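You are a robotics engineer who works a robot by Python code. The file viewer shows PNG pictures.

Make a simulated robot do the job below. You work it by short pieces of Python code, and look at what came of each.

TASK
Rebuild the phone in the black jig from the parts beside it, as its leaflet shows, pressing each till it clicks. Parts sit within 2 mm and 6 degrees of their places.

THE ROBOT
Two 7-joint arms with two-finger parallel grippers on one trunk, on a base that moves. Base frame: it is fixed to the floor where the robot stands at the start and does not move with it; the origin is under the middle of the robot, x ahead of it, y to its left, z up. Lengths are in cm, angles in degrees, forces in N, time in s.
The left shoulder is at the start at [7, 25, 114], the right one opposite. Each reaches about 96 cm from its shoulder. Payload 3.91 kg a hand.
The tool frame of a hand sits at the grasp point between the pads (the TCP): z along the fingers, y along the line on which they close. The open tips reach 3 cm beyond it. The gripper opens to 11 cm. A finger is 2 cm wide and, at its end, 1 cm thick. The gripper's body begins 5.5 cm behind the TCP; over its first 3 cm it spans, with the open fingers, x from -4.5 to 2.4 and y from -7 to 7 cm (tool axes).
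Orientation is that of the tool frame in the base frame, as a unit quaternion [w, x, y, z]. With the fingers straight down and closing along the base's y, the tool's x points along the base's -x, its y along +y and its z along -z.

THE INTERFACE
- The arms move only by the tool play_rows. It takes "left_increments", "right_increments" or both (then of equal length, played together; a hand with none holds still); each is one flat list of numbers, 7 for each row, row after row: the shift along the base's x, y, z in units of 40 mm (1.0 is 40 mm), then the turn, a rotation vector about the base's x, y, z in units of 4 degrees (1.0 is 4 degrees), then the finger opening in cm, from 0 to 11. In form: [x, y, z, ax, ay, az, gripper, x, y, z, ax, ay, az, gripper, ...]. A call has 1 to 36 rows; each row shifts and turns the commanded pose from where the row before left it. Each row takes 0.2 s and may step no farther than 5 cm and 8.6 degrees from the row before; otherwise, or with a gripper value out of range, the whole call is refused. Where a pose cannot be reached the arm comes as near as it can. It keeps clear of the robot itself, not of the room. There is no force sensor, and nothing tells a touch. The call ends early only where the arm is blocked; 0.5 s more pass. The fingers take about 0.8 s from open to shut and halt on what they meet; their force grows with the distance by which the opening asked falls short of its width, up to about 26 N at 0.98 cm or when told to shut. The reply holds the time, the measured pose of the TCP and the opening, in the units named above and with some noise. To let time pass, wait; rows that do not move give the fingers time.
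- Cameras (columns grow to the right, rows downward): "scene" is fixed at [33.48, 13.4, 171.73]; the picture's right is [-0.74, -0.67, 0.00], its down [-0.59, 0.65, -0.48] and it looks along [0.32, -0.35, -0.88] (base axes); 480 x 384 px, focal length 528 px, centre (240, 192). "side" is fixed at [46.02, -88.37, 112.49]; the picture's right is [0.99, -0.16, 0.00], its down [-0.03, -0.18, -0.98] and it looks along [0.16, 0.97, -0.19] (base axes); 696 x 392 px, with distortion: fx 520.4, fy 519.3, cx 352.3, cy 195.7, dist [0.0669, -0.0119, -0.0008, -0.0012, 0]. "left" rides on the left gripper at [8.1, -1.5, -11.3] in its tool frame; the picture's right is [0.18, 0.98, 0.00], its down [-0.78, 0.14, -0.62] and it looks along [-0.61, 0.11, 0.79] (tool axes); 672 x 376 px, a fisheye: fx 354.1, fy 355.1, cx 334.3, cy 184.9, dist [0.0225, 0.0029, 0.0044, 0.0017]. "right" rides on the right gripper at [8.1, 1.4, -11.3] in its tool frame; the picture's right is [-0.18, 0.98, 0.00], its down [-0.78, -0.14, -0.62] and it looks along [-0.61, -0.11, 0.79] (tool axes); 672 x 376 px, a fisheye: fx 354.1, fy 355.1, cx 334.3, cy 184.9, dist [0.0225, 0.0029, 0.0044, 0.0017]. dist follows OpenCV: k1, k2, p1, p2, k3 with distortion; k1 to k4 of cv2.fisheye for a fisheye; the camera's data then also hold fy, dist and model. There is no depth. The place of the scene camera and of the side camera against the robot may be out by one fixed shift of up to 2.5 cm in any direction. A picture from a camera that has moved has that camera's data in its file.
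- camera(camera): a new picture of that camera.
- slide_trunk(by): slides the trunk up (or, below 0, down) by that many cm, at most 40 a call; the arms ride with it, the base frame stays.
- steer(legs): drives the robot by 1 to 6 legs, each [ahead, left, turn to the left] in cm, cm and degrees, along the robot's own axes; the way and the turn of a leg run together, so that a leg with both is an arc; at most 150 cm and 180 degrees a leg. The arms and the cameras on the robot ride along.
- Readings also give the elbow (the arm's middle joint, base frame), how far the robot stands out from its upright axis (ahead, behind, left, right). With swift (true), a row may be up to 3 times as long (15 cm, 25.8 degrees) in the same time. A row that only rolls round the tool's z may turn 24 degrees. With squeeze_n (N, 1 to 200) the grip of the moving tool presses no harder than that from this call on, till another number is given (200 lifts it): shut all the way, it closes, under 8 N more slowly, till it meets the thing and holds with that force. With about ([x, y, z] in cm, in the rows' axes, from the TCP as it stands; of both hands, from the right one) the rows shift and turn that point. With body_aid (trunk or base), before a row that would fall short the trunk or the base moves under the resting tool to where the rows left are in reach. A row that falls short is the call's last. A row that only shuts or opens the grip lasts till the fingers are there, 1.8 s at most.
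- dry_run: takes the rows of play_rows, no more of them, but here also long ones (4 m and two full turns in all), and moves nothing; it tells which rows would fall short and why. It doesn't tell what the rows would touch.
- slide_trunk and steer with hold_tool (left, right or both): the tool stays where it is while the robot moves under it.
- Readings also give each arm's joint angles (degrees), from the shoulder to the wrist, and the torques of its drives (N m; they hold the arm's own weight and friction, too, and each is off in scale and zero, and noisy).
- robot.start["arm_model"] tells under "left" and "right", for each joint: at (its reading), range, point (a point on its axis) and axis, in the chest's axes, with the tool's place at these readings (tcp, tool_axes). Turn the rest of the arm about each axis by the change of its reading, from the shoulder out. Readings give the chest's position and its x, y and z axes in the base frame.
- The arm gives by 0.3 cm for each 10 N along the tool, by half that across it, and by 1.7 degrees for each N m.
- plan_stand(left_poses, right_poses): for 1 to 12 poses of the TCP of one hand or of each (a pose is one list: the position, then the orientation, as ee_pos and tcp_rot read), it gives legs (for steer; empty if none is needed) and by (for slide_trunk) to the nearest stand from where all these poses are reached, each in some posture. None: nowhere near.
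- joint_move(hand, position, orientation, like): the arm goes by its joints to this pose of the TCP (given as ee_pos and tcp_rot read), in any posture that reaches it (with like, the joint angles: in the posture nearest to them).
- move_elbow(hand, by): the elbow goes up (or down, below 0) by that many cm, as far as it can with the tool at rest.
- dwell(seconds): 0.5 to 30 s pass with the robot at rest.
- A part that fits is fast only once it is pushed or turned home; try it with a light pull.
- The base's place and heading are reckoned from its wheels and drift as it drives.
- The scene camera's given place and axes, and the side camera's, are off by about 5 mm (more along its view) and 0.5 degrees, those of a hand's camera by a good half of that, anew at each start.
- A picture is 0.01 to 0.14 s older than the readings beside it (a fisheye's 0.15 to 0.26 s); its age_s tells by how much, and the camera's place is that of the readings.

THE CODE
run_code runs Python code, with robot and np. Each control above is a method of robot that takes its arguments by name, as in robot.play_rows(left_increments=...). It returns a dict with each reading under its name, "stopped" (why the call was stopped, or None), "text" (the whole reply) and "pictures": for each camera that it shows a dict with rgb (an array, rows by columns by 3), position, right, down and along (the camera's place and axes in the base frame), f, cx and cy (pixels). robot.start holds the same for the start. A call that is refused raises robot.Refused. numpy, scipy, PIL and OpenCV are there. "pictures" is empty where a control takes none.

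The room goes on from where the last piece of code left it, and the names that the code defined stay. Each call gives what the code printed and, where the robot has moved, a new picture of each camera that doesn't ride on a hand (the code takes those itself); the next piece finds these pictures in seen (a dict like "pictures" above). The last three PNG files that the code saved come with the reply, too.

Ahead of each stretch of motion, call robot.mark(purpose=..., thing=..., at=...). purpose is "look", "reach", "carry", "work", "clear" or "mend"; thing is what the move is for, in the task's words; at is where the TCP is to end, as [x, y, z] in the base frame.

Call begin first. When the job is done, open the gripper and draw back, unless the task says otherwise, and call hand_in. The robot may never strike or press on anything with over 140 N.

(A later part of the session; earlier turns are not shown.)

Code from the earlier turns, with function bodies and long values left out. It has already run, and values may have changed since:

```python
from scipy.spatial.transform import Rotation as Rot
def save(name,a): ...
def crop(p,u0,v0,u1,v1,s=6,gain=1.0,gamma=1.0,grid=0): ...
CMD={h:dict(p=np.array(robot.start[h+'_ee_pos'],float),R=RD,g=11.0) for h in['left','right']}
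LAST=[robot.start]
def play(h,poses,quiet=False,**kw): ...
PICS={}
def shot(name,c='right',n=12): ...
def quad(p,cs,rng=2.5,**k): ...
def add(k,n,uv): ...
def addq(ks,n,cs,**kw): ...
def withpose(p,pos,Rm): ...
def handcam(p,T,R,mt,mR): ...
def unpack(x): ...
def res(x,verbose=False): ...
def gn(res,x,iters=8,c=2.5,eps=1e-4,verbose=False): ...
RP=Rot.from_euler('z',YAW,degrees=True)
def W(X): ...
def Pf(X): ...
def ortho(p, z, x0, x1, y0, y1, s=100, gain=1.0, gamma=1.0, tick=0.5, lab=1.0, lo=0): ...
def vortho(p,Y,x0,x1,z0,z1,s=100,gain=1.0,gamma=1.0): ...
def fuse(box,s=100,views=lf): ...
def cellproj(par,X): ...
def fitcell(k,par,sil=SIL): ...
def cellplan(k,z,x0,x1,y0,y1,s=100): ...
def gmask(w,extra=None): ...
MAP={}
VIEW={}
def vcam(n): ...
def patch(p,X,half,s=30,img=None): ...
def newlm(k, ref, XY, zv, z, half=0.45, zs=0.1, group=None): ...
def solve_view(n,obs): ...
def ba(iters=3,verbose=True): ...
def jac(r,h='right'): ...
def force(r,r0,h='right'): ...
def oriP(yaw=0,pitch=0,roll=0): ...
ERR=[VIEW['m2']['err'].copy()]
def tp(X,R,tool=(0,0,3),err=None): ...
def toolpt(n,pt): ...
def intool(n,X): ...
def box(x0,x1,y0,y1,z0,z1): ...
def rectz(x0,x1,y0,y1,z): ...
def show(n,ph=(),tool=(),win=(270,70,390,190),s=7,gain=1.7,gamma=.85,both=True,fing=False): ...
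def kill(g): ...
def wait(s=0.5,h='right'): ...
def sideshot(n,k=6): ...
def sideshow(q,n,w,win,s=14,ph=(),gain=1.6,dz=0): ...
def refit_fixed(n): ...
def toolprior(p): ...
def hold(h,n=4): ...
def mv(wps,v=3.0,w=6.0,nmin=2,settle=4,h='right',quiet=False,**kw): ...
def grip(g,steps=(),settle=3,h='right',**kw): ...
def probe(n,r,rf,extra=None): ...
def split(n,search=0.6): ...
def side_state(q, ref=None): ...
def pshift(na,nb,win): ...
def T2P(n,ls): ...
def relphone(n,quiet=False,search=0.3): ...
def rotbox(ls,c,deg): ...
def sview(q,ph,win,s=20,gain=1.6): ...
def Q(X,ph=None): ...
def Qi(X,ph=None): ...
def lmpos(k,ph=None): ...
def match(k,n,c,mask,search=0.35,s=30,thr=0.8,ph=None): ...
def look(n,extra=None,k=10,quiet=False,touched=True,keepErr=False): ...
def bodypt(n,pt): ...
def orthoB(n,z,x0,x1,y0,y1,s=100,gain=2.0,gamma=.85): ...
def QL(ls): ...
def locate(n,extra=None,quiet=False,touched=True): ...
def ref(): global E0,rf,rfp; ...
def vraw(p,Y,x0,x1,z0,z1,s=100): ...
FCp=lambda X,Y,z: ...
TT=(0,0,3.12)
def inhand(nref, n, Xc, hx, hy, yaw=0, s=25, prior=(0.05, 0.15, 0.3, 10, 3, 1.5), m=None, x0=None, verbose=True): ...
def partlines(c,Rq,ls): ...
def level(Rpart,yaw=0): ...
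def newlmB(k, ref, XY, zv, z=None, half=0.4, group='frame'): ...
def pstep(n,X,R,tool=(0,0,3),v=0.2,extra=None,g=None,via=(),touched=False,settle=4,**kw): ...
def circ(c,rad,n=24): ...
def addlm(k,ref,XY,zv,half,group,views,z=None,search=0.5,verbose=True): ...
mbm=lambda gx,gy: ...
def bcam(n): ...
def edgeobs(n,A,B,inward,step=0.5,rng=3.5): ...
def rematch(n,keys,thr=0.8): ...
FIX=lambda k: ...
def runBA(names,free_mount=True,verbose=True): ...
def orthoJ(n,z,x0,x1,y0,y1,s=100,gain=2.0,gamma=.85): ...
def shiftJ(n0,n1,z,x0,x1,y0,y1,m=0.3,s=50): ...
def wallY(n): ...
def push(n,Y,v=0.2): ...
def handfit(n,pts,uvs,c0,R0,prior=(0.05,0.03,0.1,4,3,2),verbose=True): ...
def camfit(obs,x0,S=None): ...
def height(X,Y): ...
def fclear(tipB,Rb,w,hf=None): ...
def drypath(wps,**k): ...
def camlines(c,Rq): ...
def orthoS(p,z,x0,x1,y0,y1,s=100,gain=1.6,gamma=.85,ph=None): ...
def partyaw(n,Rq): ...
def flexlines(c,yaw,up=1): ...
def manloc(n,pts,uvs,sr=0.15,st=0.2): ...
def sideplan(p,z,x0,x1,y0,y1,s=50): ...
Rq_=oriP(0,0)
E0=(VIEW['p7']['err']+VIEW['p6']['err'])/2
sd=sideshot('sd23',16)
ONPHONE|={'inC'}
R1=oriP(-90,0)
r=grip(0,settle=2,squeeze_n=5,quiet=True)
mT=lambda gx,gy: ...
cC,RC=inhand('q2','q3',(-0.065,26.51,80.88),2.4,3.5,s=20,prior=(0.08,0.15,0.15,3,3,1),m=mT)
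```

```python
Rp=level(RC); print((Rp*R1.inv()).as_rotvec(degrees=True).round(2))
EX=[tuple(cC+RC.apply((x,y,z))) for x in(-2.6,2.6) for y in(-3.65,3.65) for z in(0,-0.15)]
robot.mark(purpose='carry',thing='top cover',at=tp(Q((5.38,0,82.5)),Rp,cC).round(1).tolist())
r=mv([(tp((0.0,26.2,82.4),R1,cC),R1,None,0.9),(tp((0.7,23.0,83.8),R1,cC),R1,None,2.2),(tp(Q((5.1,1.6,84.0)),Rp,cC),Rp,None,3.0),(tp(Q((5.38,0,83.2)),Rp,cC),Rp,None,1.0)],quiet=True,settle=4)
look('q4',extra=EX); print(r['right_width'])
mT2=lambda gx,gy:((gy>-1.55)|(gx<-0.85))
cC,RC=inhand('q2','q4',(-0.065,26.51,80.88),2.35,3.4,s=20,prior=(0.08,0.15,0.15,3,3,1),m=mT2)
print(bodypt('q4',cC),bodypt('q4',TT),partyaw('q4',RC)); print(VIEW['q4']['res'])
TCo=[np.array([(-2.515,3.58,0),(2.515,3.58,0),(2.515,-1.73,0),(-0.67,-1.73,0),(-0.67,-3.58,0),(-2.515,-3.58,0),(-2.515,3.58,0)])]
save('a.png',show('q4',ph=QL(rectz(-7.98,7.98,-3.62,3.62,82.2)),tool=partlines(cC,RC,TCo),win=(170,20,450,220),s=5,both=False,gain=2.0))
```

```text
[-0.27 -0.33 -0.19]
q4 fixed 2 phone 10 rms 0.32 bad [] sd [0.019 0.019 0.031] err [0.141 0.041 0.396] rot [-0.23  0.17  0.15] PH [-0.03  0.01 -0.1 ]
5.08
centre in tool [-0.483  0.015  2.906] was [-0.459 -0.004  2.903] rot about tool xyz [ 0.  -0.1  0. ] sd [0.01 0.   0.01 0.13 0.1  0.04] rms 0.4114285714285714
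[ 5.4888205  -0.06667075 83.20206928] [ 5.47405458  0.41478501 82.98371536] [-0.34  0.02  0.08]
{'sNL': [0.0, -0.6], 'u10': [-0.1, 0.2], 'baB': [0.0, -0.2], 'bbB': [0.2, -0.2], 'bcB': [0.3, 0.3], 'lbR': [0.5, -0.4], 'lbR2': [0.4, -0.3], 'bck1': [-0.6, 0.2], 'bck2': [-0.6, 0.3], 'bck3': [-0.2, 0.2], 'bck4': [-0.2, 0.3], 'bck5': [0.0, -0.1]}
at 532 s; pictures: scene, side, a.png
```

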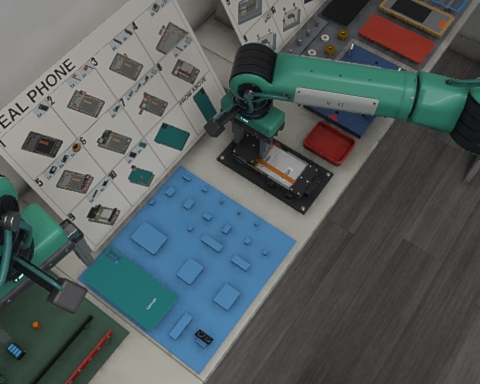

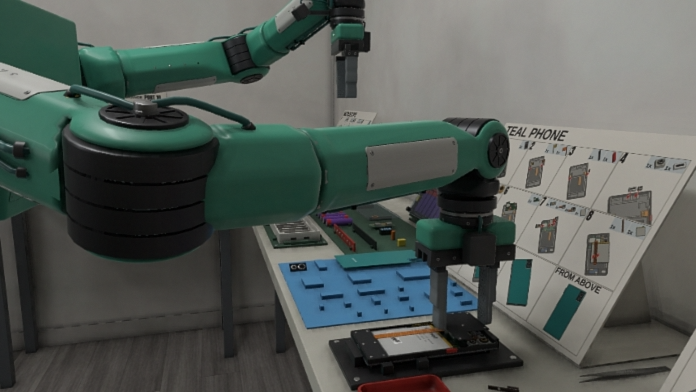

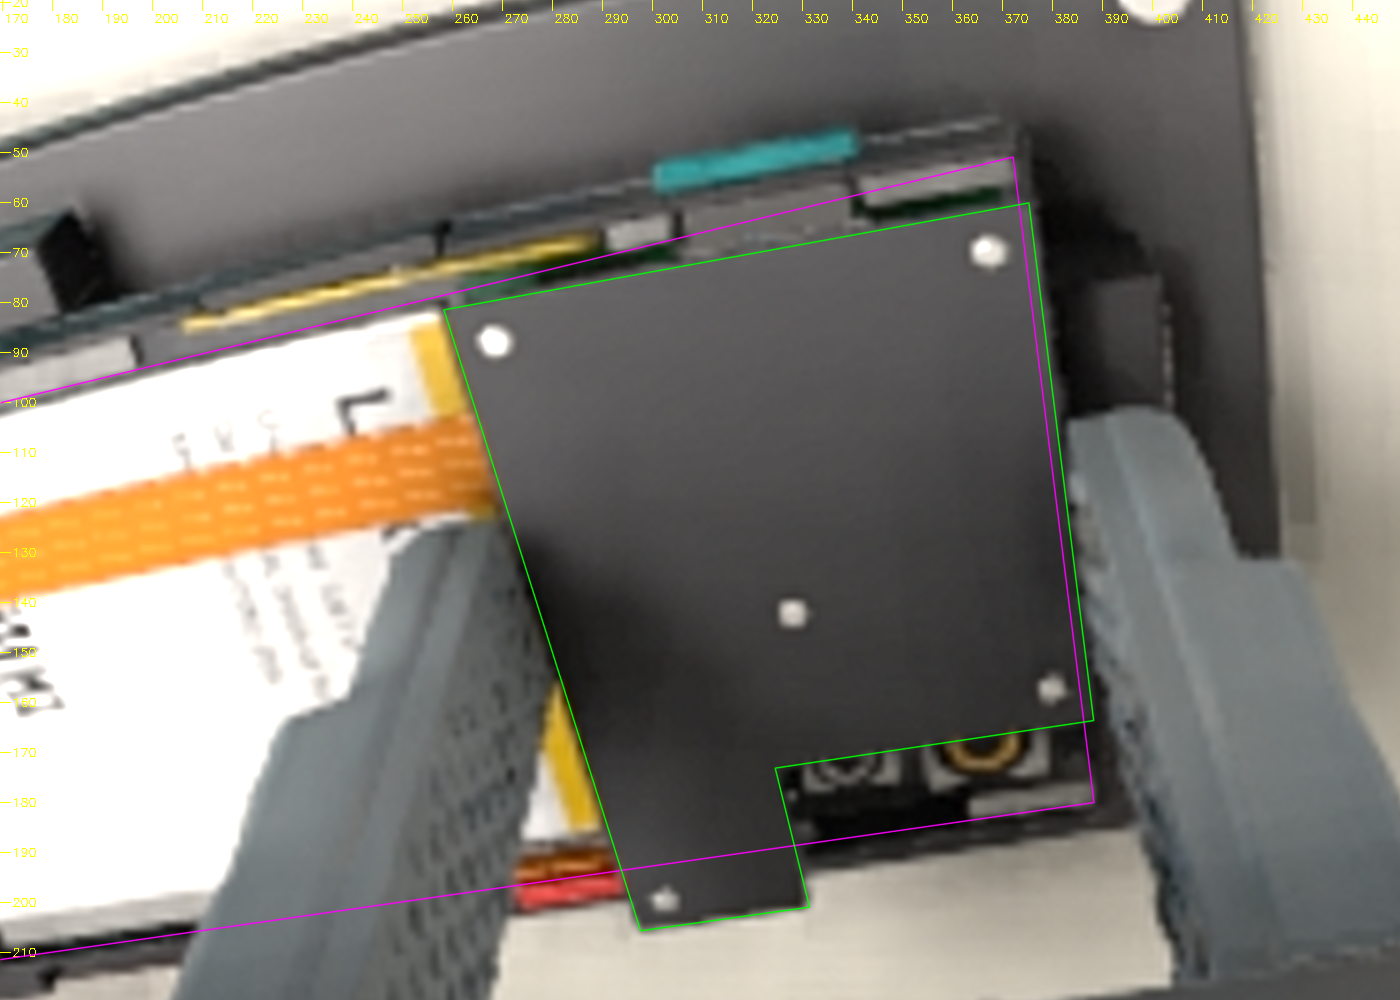

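```python
save('a.png',np.hstack([orthoB(n,82.15,2,9,2.4,4.6,150,2.0) for n in('q4','h9','l12','a8')]+[orthoB(n,82.15,2,9,-4.4,-2.4,150,2.4) for n in('q4','h9')]))
```

```text
at 532 s; pictures: a.png
```

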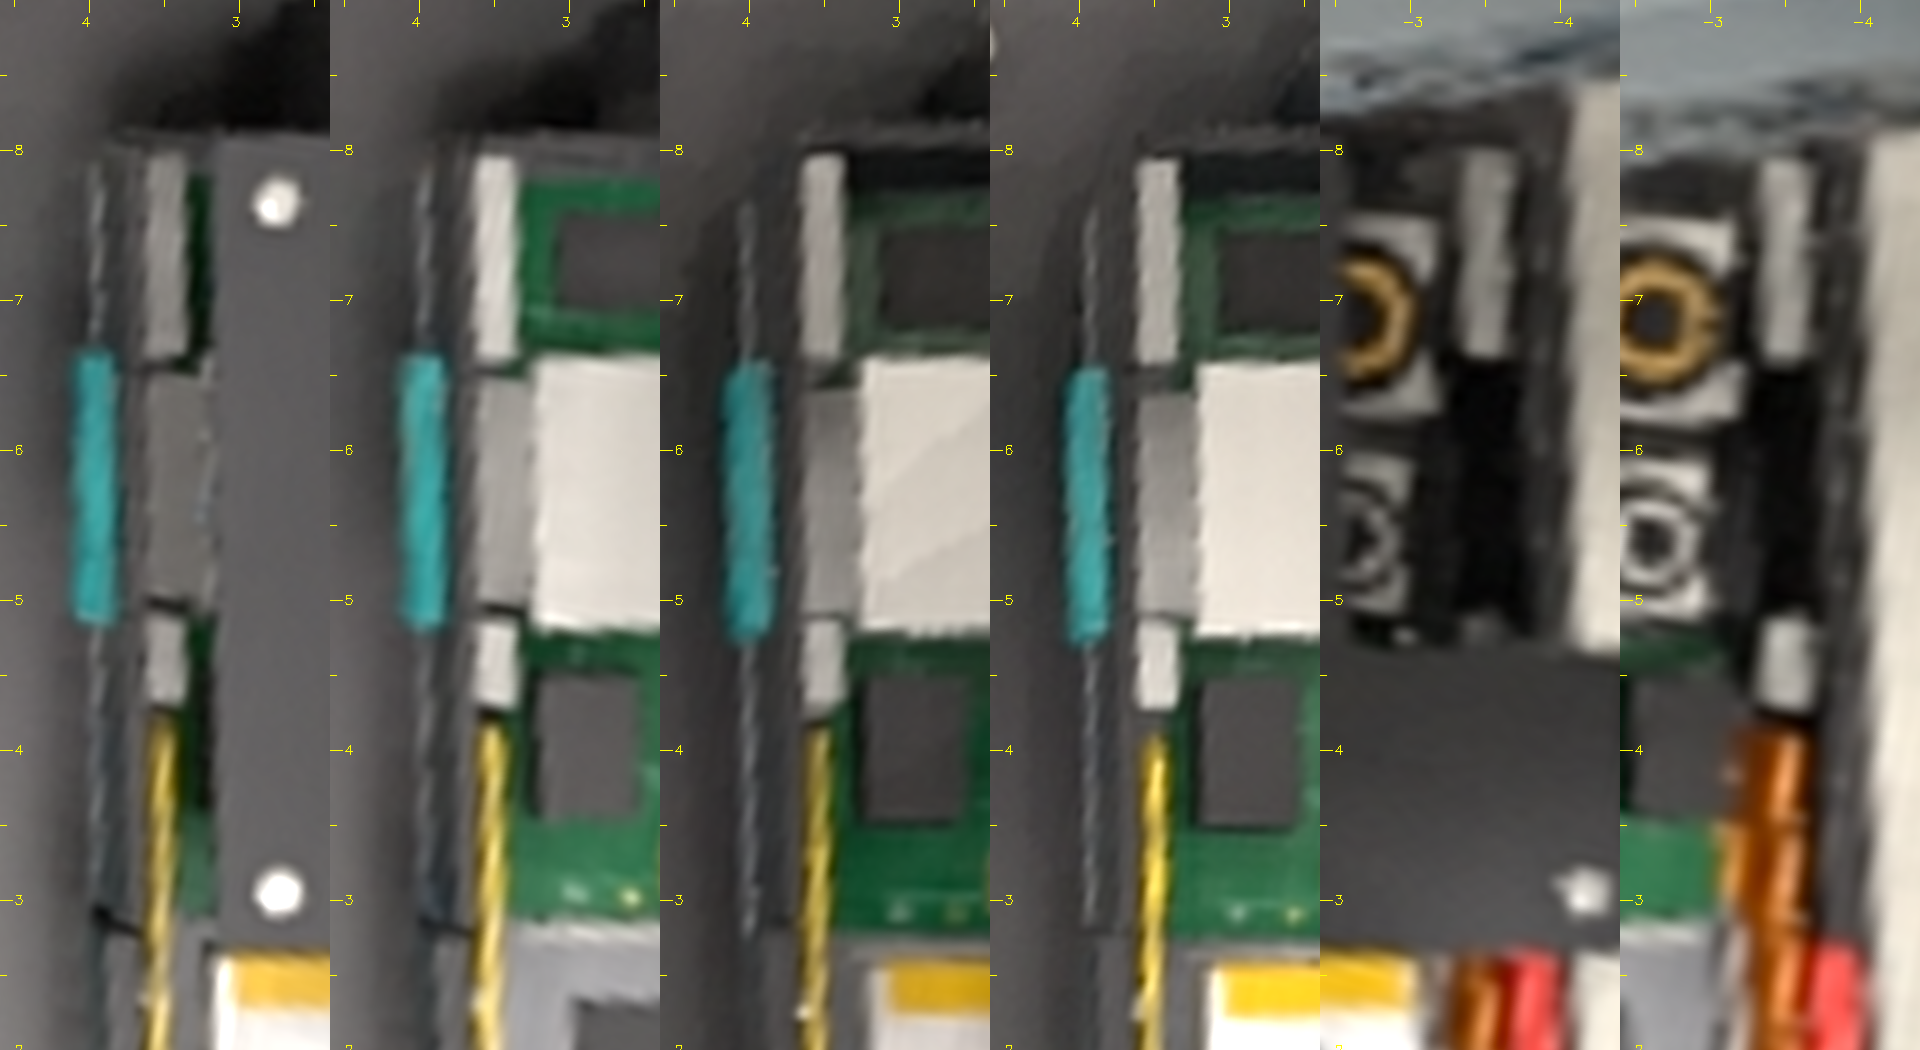

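```python
for g in('inM','inF'): kill(g)
newlmB('capN','q4',(4.85,3.97),82.15,z=81.95,half=0.3,group='frame'); newlmB('capF','q4',(6.63,3.97),82.15,z=81.95,half=0.3,group='frame')
ref(); Rp=Rot.from_rotvec(np.radians(RP.apply([0.3,0,-0.08])))*Rp
r=pstep('q5',(5.38,0.0,82.49),Rp,cC,v=0.2,extra=EX,via=[((5.38,0.01,82.8),0.3)])
print(partyaw('q5',RC),bodypt('q5',TT))
save('a.png',show('q5',tool=partlines(cC,RC,TCo),ph=QL(rectz(4.27,4.85,3.33,3.62,82.15)+rectz(6.6,7.96,3.33,3.62,82.15)+rectz(6.6,7.96,-3.62,-3.33,82.15)),win=(240,40,420,215),s=6,both=False,gain=2.2))
```

```text
q5 cmd [ 5.38  0.   82.49] F [ 0.3 -0.1  0.1] pt on body [ 5.39   0.009 82.475] w 5.08 PH [-0.03  0.02 -0.1 ] n 13 
[ 0.02 -0.24  0.07] [ 5.37643116  0.49219639 82.25934567]
at 534 s; pictures: scene, side, a.png
```

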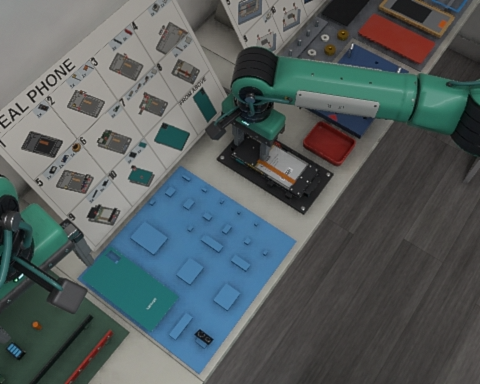

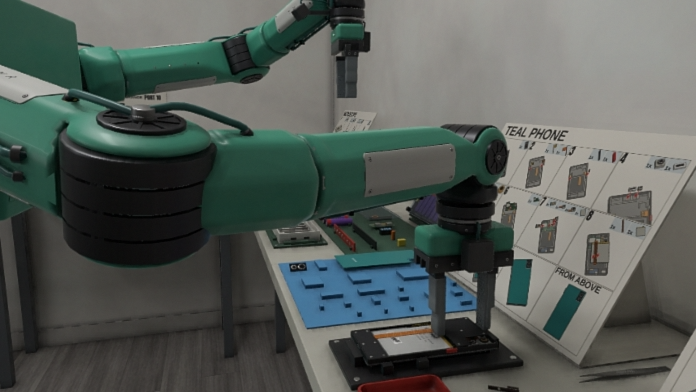

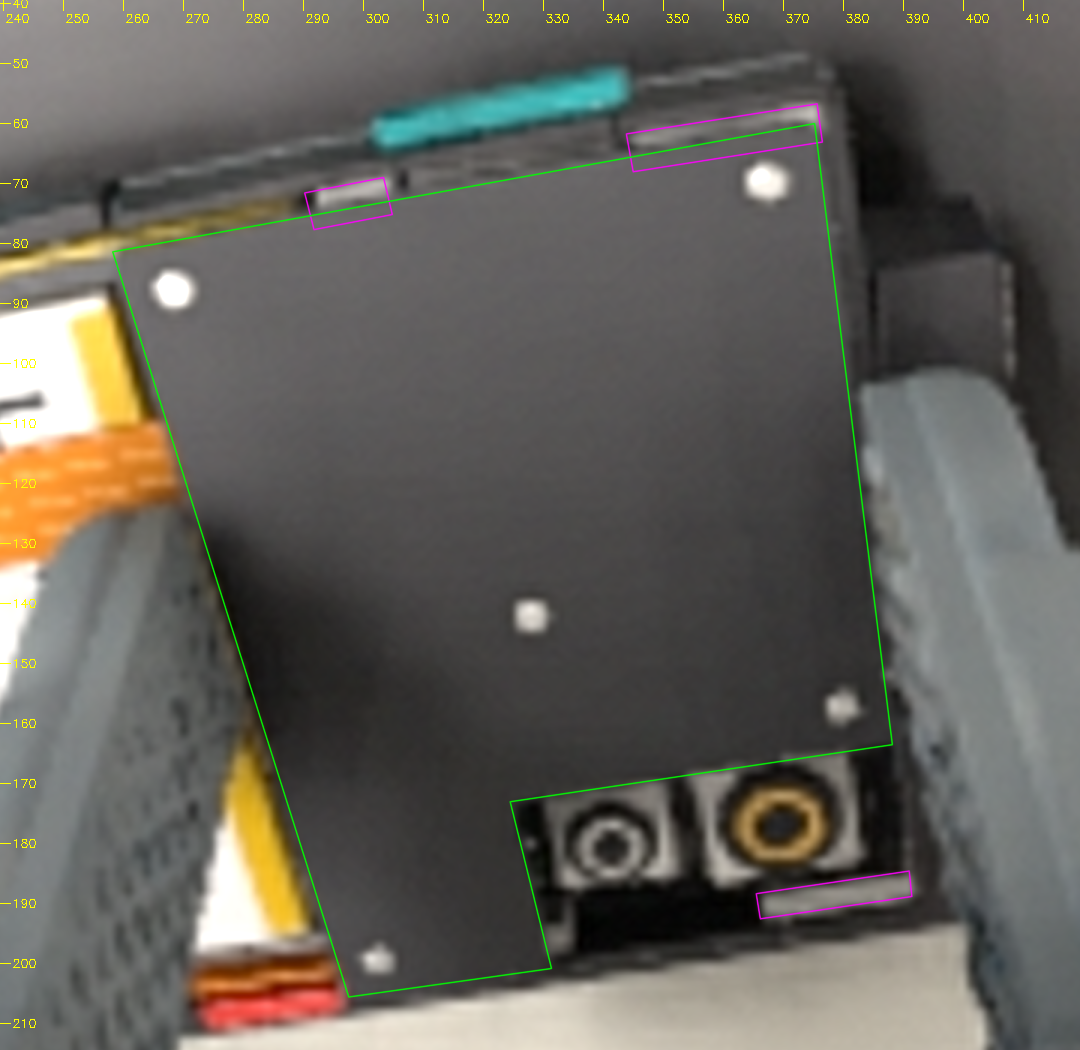

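```python
p=CMD['right']['p']+np.array([0,0,0.02])
up=[(p+[0,0,z],Rp,g) for z,g in((0.2,5.55),(0.5,5.55),(0.6,5.0),(0.6,1.8),(0.6,1.8),(0.6,1.8),(0.6,1.8),(0.6,1.8))]
r=play('right',[(p,Rp,g) for g in(5.5,5.55,5.55,5.55)]+up,True)
EXb=[(x,y,z) for x in(-4.2,3.2) for y in(-2.6,2.6) for z in(3.5,3.8)]
look('q6',extra=EXb,keepErr=True); print(bodypt('q6',TT),r['right_width'])
sd=sideshot('sd24',16)
save('a.png',np.hstack([orthoB('q6',82.35,2,8.6,-4.4,4.4,110,2.2),orthoS(sd,82.35,2,8.6,-4.4,4.4,110,2.2)]))
```

```text
q6 fixed 2 phone 10 rms 0.33 bad [] sd [0.019 0.018 0.03 ] err [ 0.127 -0.068  0.373] rot [ 0.25 -0.07 -0.08] PH [-0.04  0.01 -0.12]
[ 5.36758623  0.3980524  82.87334172] 1.99
at 539 s; pictures: scene, side, a.png
```

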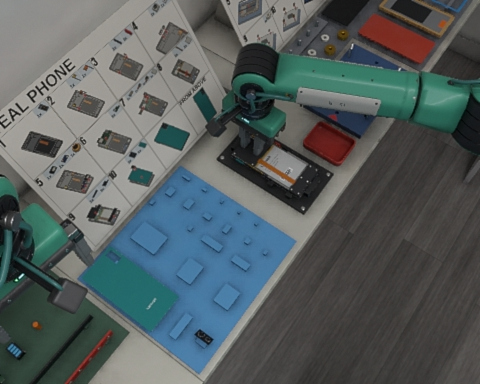

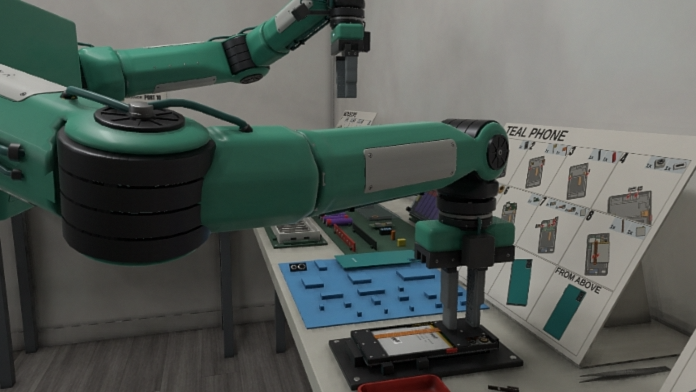

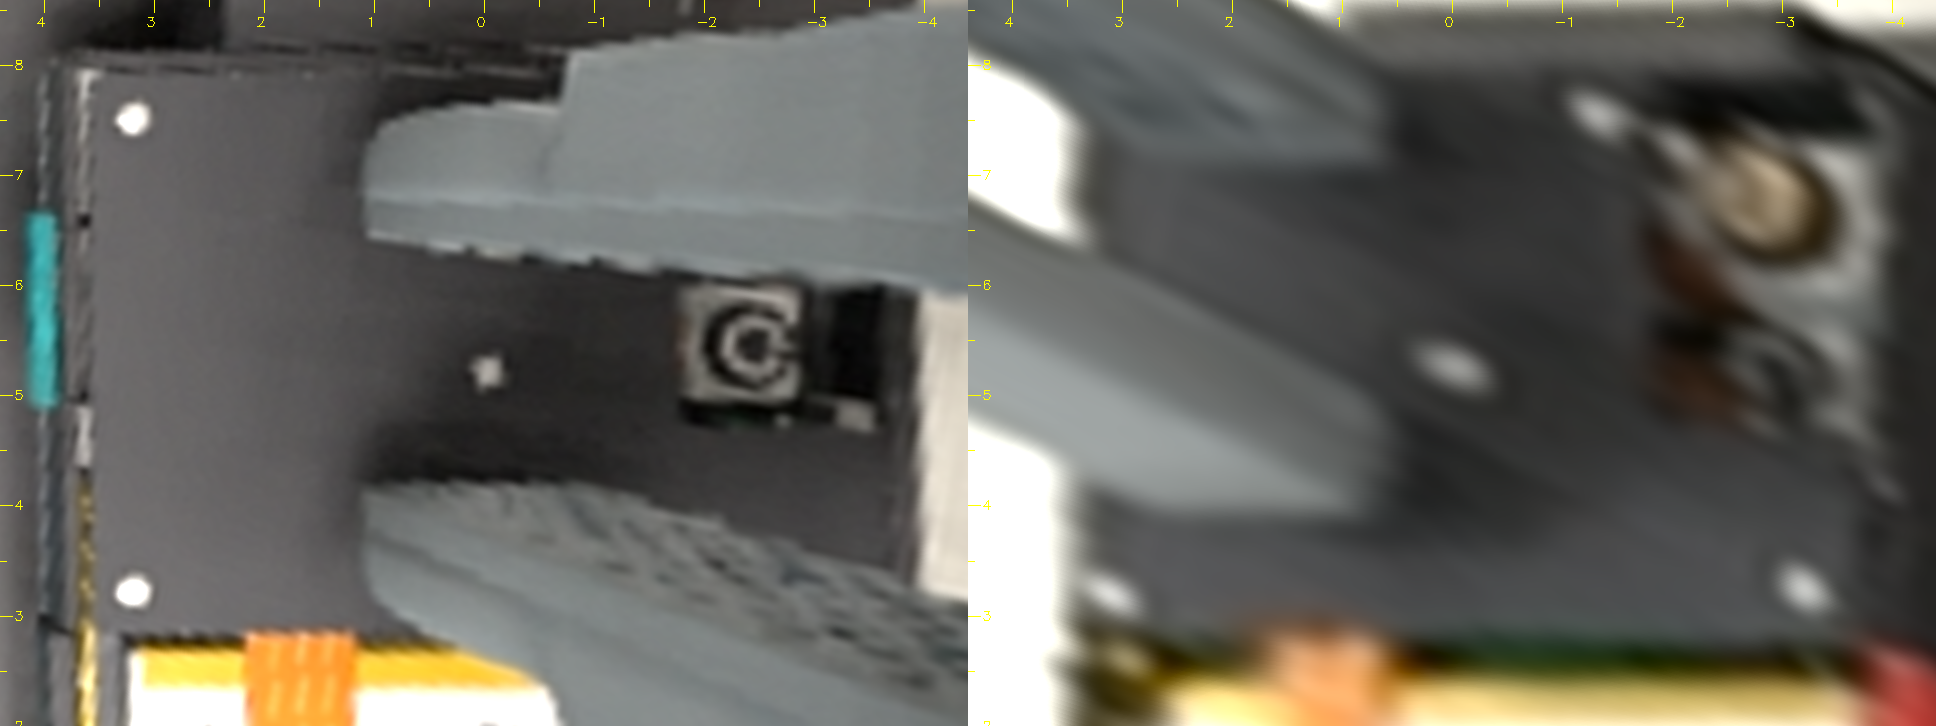

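```python
Rq_=oriP(-90.1,0)
robot.mark(purpose='work',thing='top cover',at=tp(Q((5.3,0.35,82.18)),Rq_,TT,err=E0).round(1).tolist())
rf=LAST[0]
r=pstep('q7',(5.3,0.35,81.53),Rq_,TT,v=0.15,via=[((5.3,0.35,82.5),0.25)],extra=[(x,y,z) for x in(-4.0,3.3) for y in(-2.6,2.6) for z in(3.0,3.2)],squeeze_n=200)
sd=sideshot('sd25',16)
save('a.png',np.hstack([orthoB('q7',82.2,2,8.6,-4.4,4.4,110,2.2),orthoS(sd,82.2,2,8.6,-4.4,4.4,110,2.2)]))
```

```text
q7 cmd [ 5.3   0.35 81.53] F [-1.7 -1.1 10.2] pt on body [ 5.233  0.326 82.195] w 1.82 PH [-0.04  0.01 -0.15] n 12
at 542 s; pictures: scene, side, a.png
```

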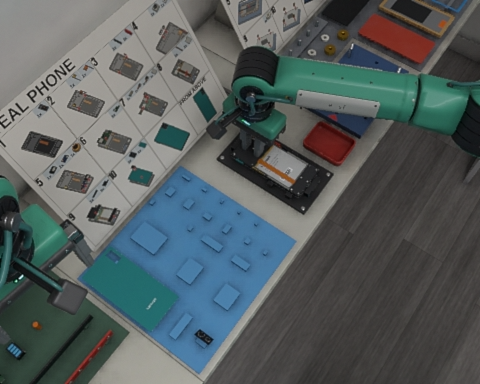

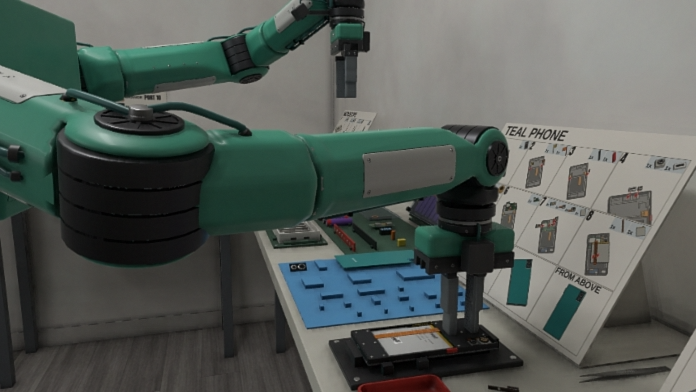

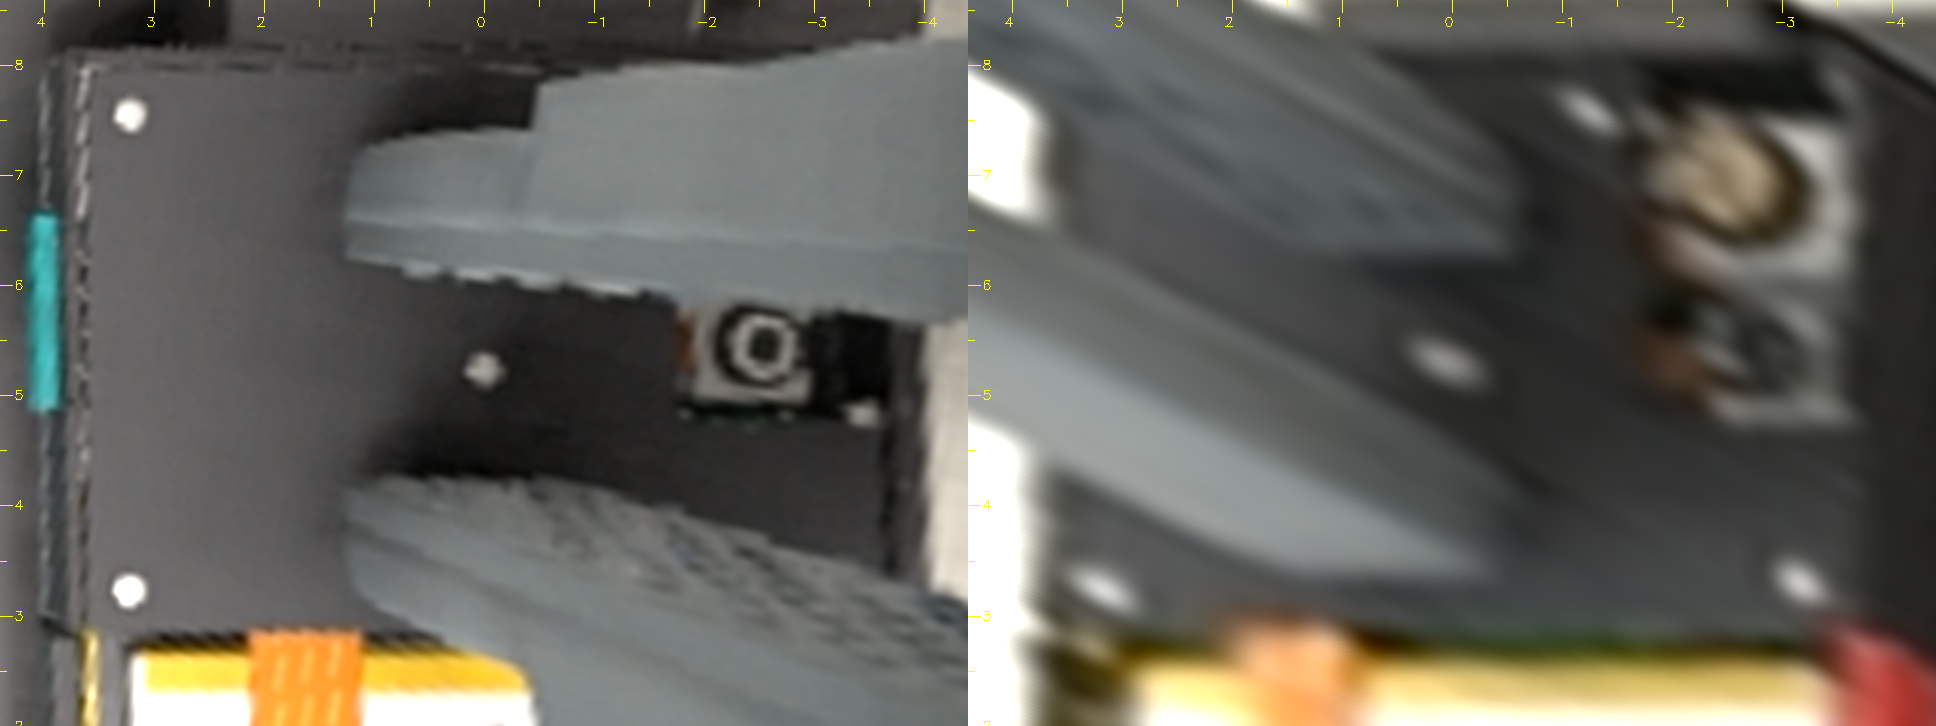

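```python
robot.mark(purpose='clear',thing='top cover',at=tp(Q((5.4,2.0,84.3)),Rq_,TT,err=E0).round(1).tolist())
r=mv([(tp(Q((5.3,0.35,82.7)),Rq_,TT,err=E0),Rq_,None,0.6),(tp(Q((5.4,2.0,84.3)),oriP(-83),TT,err=E0),oriP(-83),6.0,0.9)],quiet=True,settle=4)
look('q8',extra=[(x,y,z) for x in(-5.7,1.7) for y in(-2.7,2.7) for z in(5.1,5.3)])
sd=sideshot('sd26',16)
save('a.png',np.hstack([orthoB('q8',82.2,2,8.6,-4.4,4.4,110,2.2),orthoS(sd,82.2,2,8.6,-4.4,4.4,110,2.2)]))
save('b.png',np.hstack([cellplan(11,82.4,-9,9,-4.5,4.5,70)]))
save('c.png',crop(PICS['d4']['rgb'],505,25,665,160,8,1.3,.85,grid=10))
```

```text
q8 fixed 4 phone 9 rms 0.4 bad ['u8'] sd [0.02 0.02 0.03] err [0.196 0.069 0.439] rot [-0.2  -0.03 -0.04] PH [ 0.01  0.03 -0.25]
at 544 s; pictures: scene, side, a.png, b.png, c.png
```

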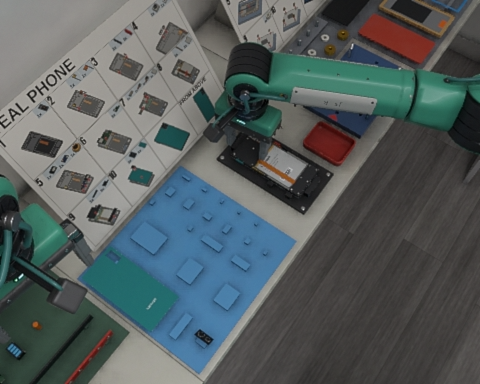

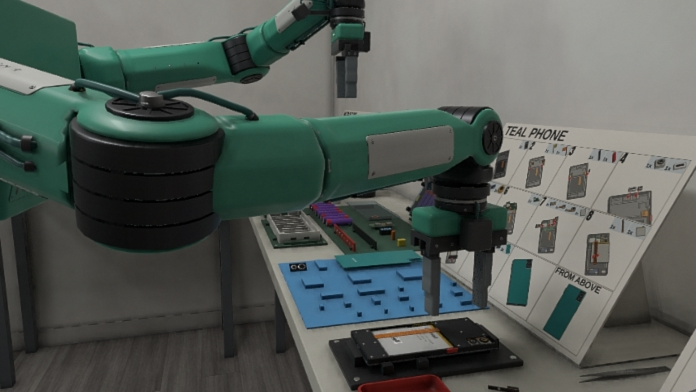

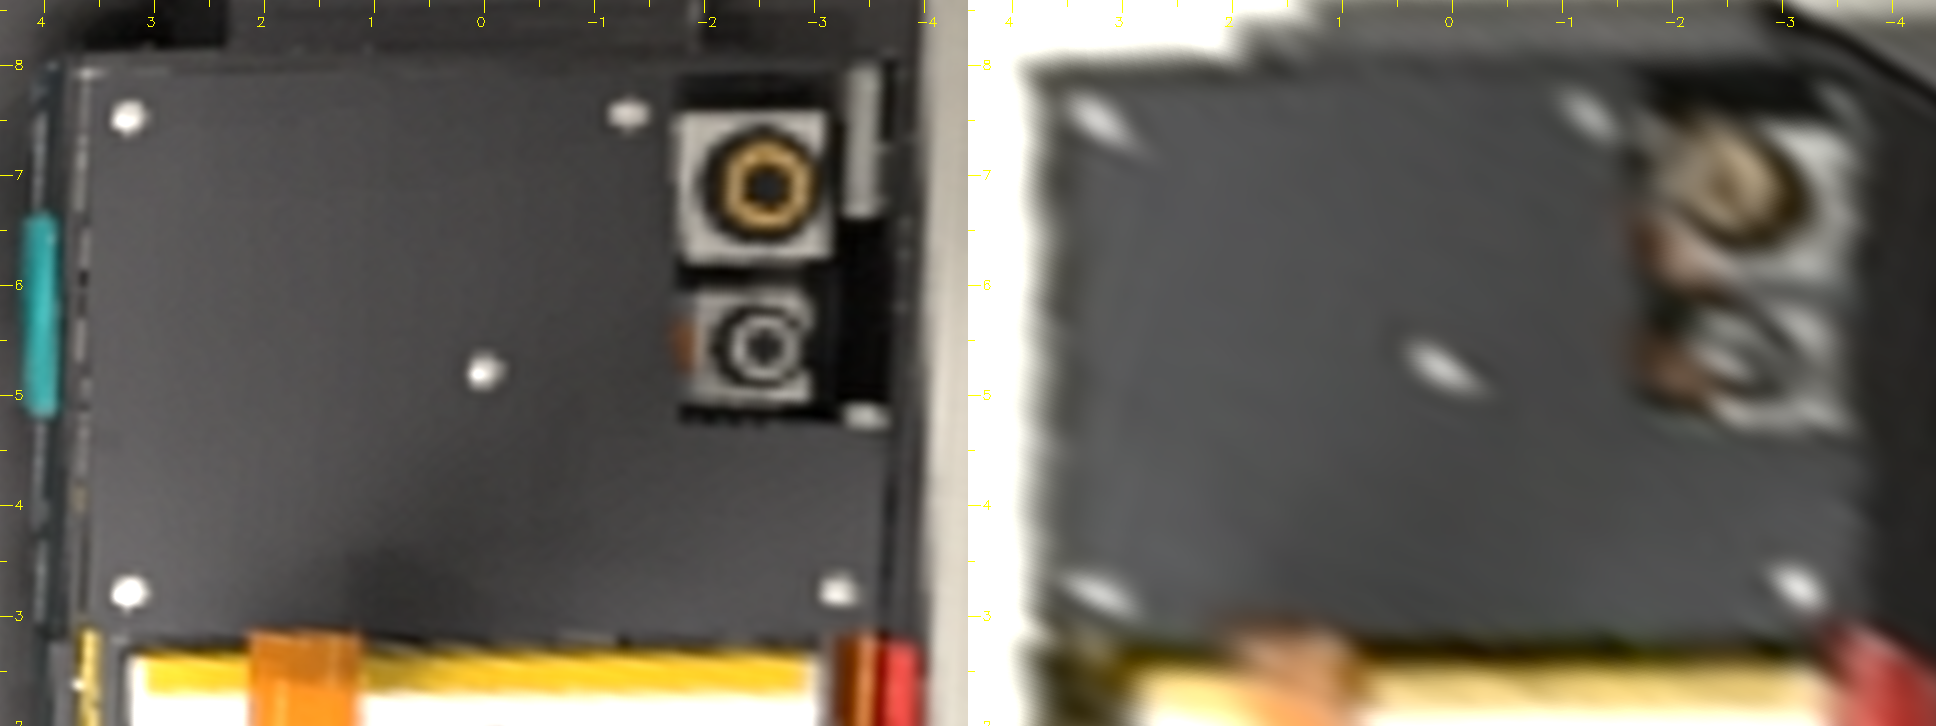

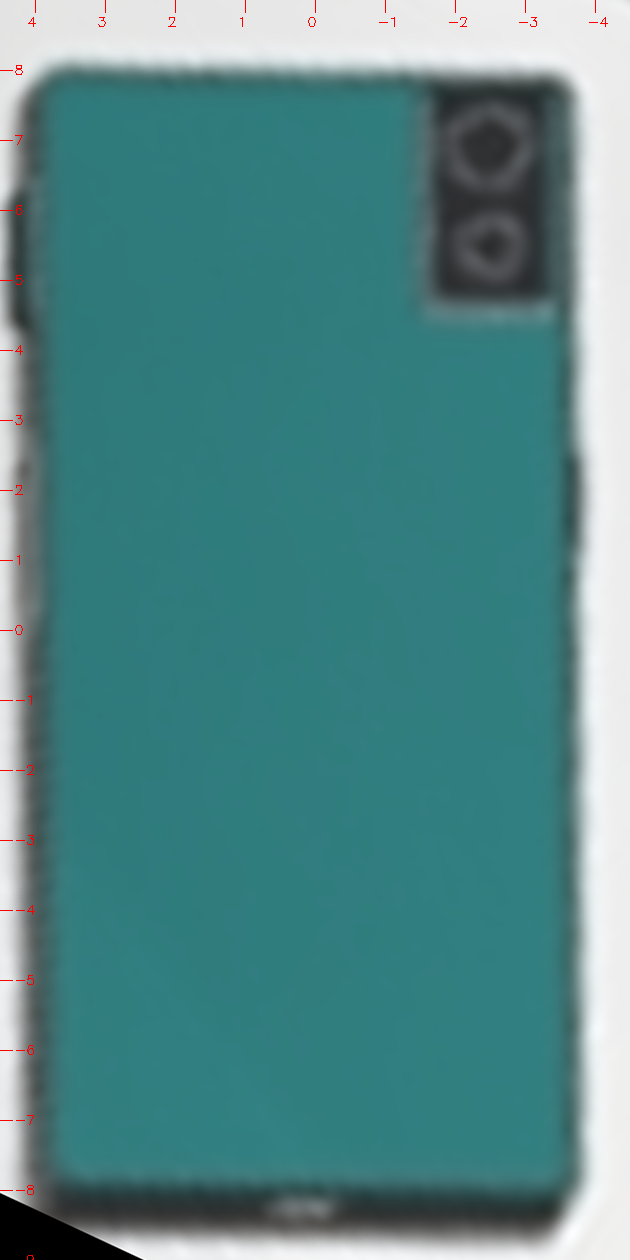

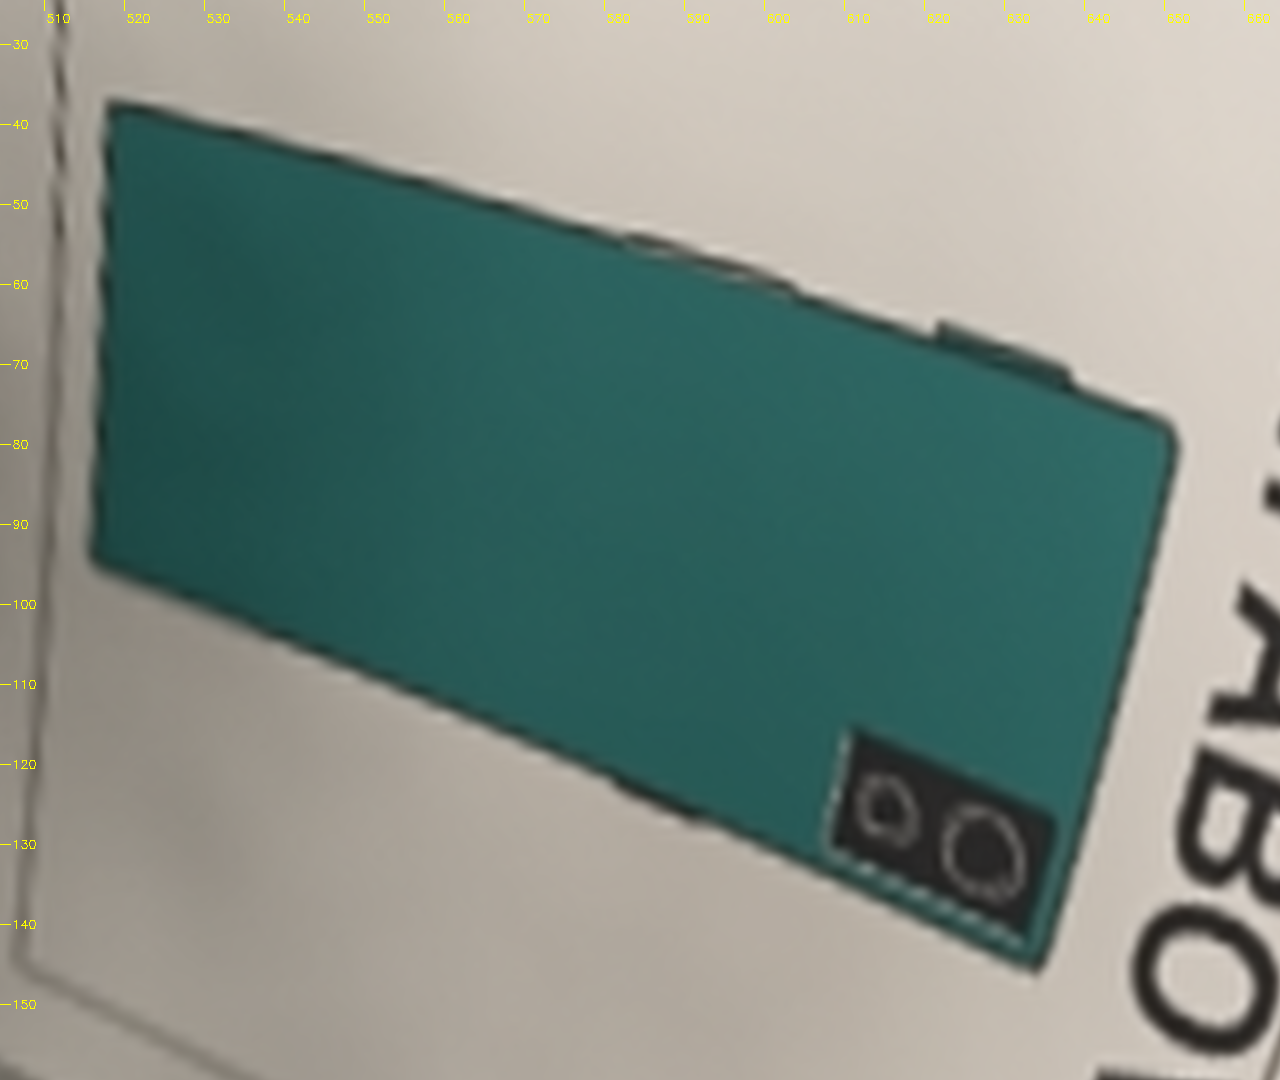

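```python
for k,XY in dict(k1=(3.21,3.22),k2=(7.53,3.22),k3=(5.22,0.0),k4=(3.21,-3.21),k5=(7.55,-1.31)).items(): newlmB('tc'+k,'q8',XY,82.2,z=82.22,half=0.3,group='inC')
R1=oriP(0,0); ERR[0]=RP.apply([0.03,0.15,0.45])
robot.mark(purpose='reach',thing='back cover',at=tp((6.5,35.7,80.66),R1,TT).round(1).tolist())
wps=[(tp((6.2,25.0,84.0),oriP(-20),TT),oriP(-20),8.6),(tp((6.5,33.5,82.9),R1,TT),R1,8.6),(tp((6.5,35.7,82.0),R1,TT),R1,8.6,1.4)]
drypath(wps,v=3.0,w=7.5)
r=mv(wps,v=3.0,w=7.5,quiet=True,settle=4)
look('z1'); print(toolpt('z1',TT),r['stopped'],VIEW['z1']['res'])
save('a.png',ortho(vcam('z1'),80.9,-2,16,29.5,42,65,1.5,.85))
save('b.png',crop(vcam('z1'),0,0,672,376,2,1.5,.85))
```

```text
16 every row is in reach
z1 fixed 1 phone 0 rms 0.06 bad [] sd [0.055 0.064 0.08 ] err [0.12  0.235 0.362] rot [ 0.12  0.04 -0.14] PH [ 0.01  0.03 -0.25]
[ 6.5885469  35.79126498 81.91208153] None {'bsN': [0.1, 0.0]}
at 549 s; pictures: scene, side, a.png, b.png
```

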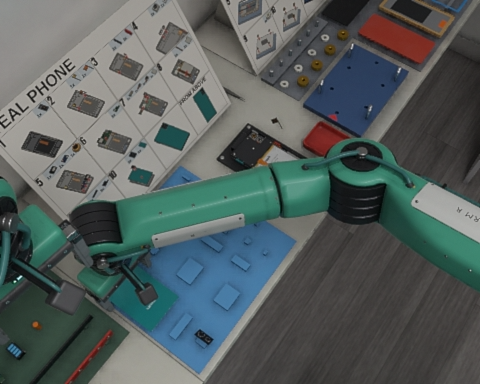

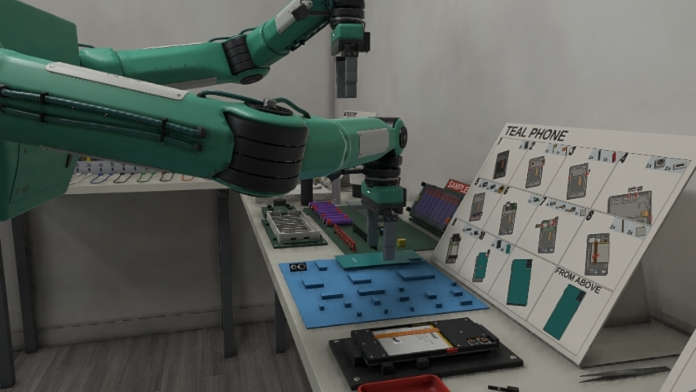

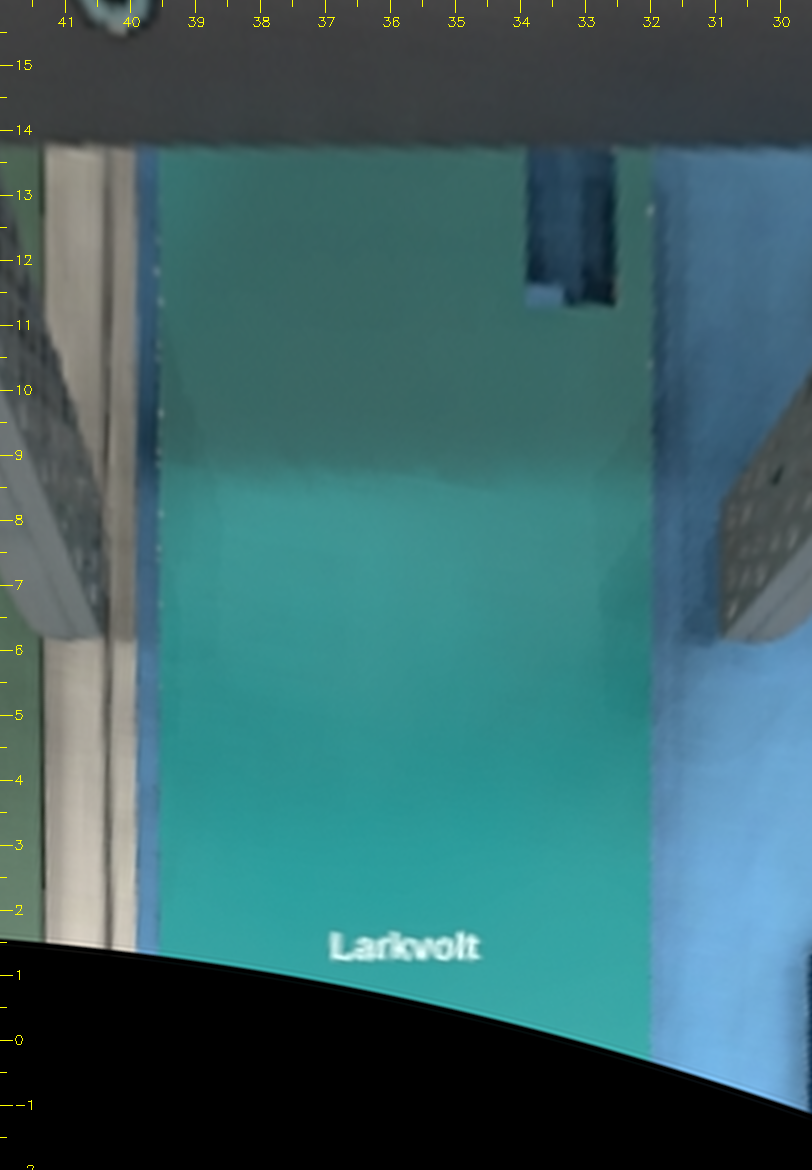

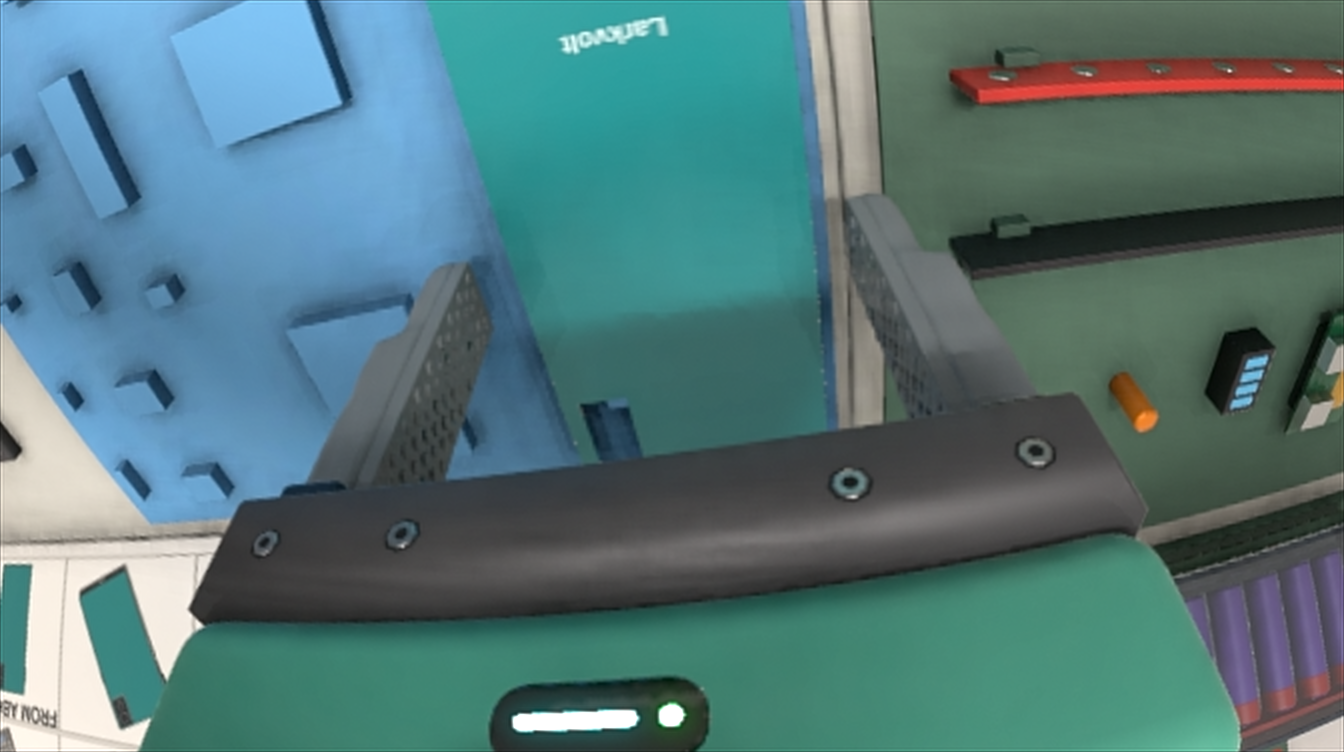

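```python
save('a.png',np.hstack([ortho(vcam(n),80.9,-2.5,15.5,31.2,40.2,60,1.5,.85) for n in('l8','p1','l3')]))
save('b.png',np.hstack([ortho(vcam(n),80.9,-2.3,2.4,31.4,40.0,100,1.5,.85) for n in('l8','p1')]))
save('c.png',np.hstack([ortho(vcam(n),80.9,10.5,15.2,31.4,35.4,110,1.6,.85) for n in('l8','l3','l1','z1')]))
```

```text
at 549 s; pictures: a.png, b.png, c.png
```

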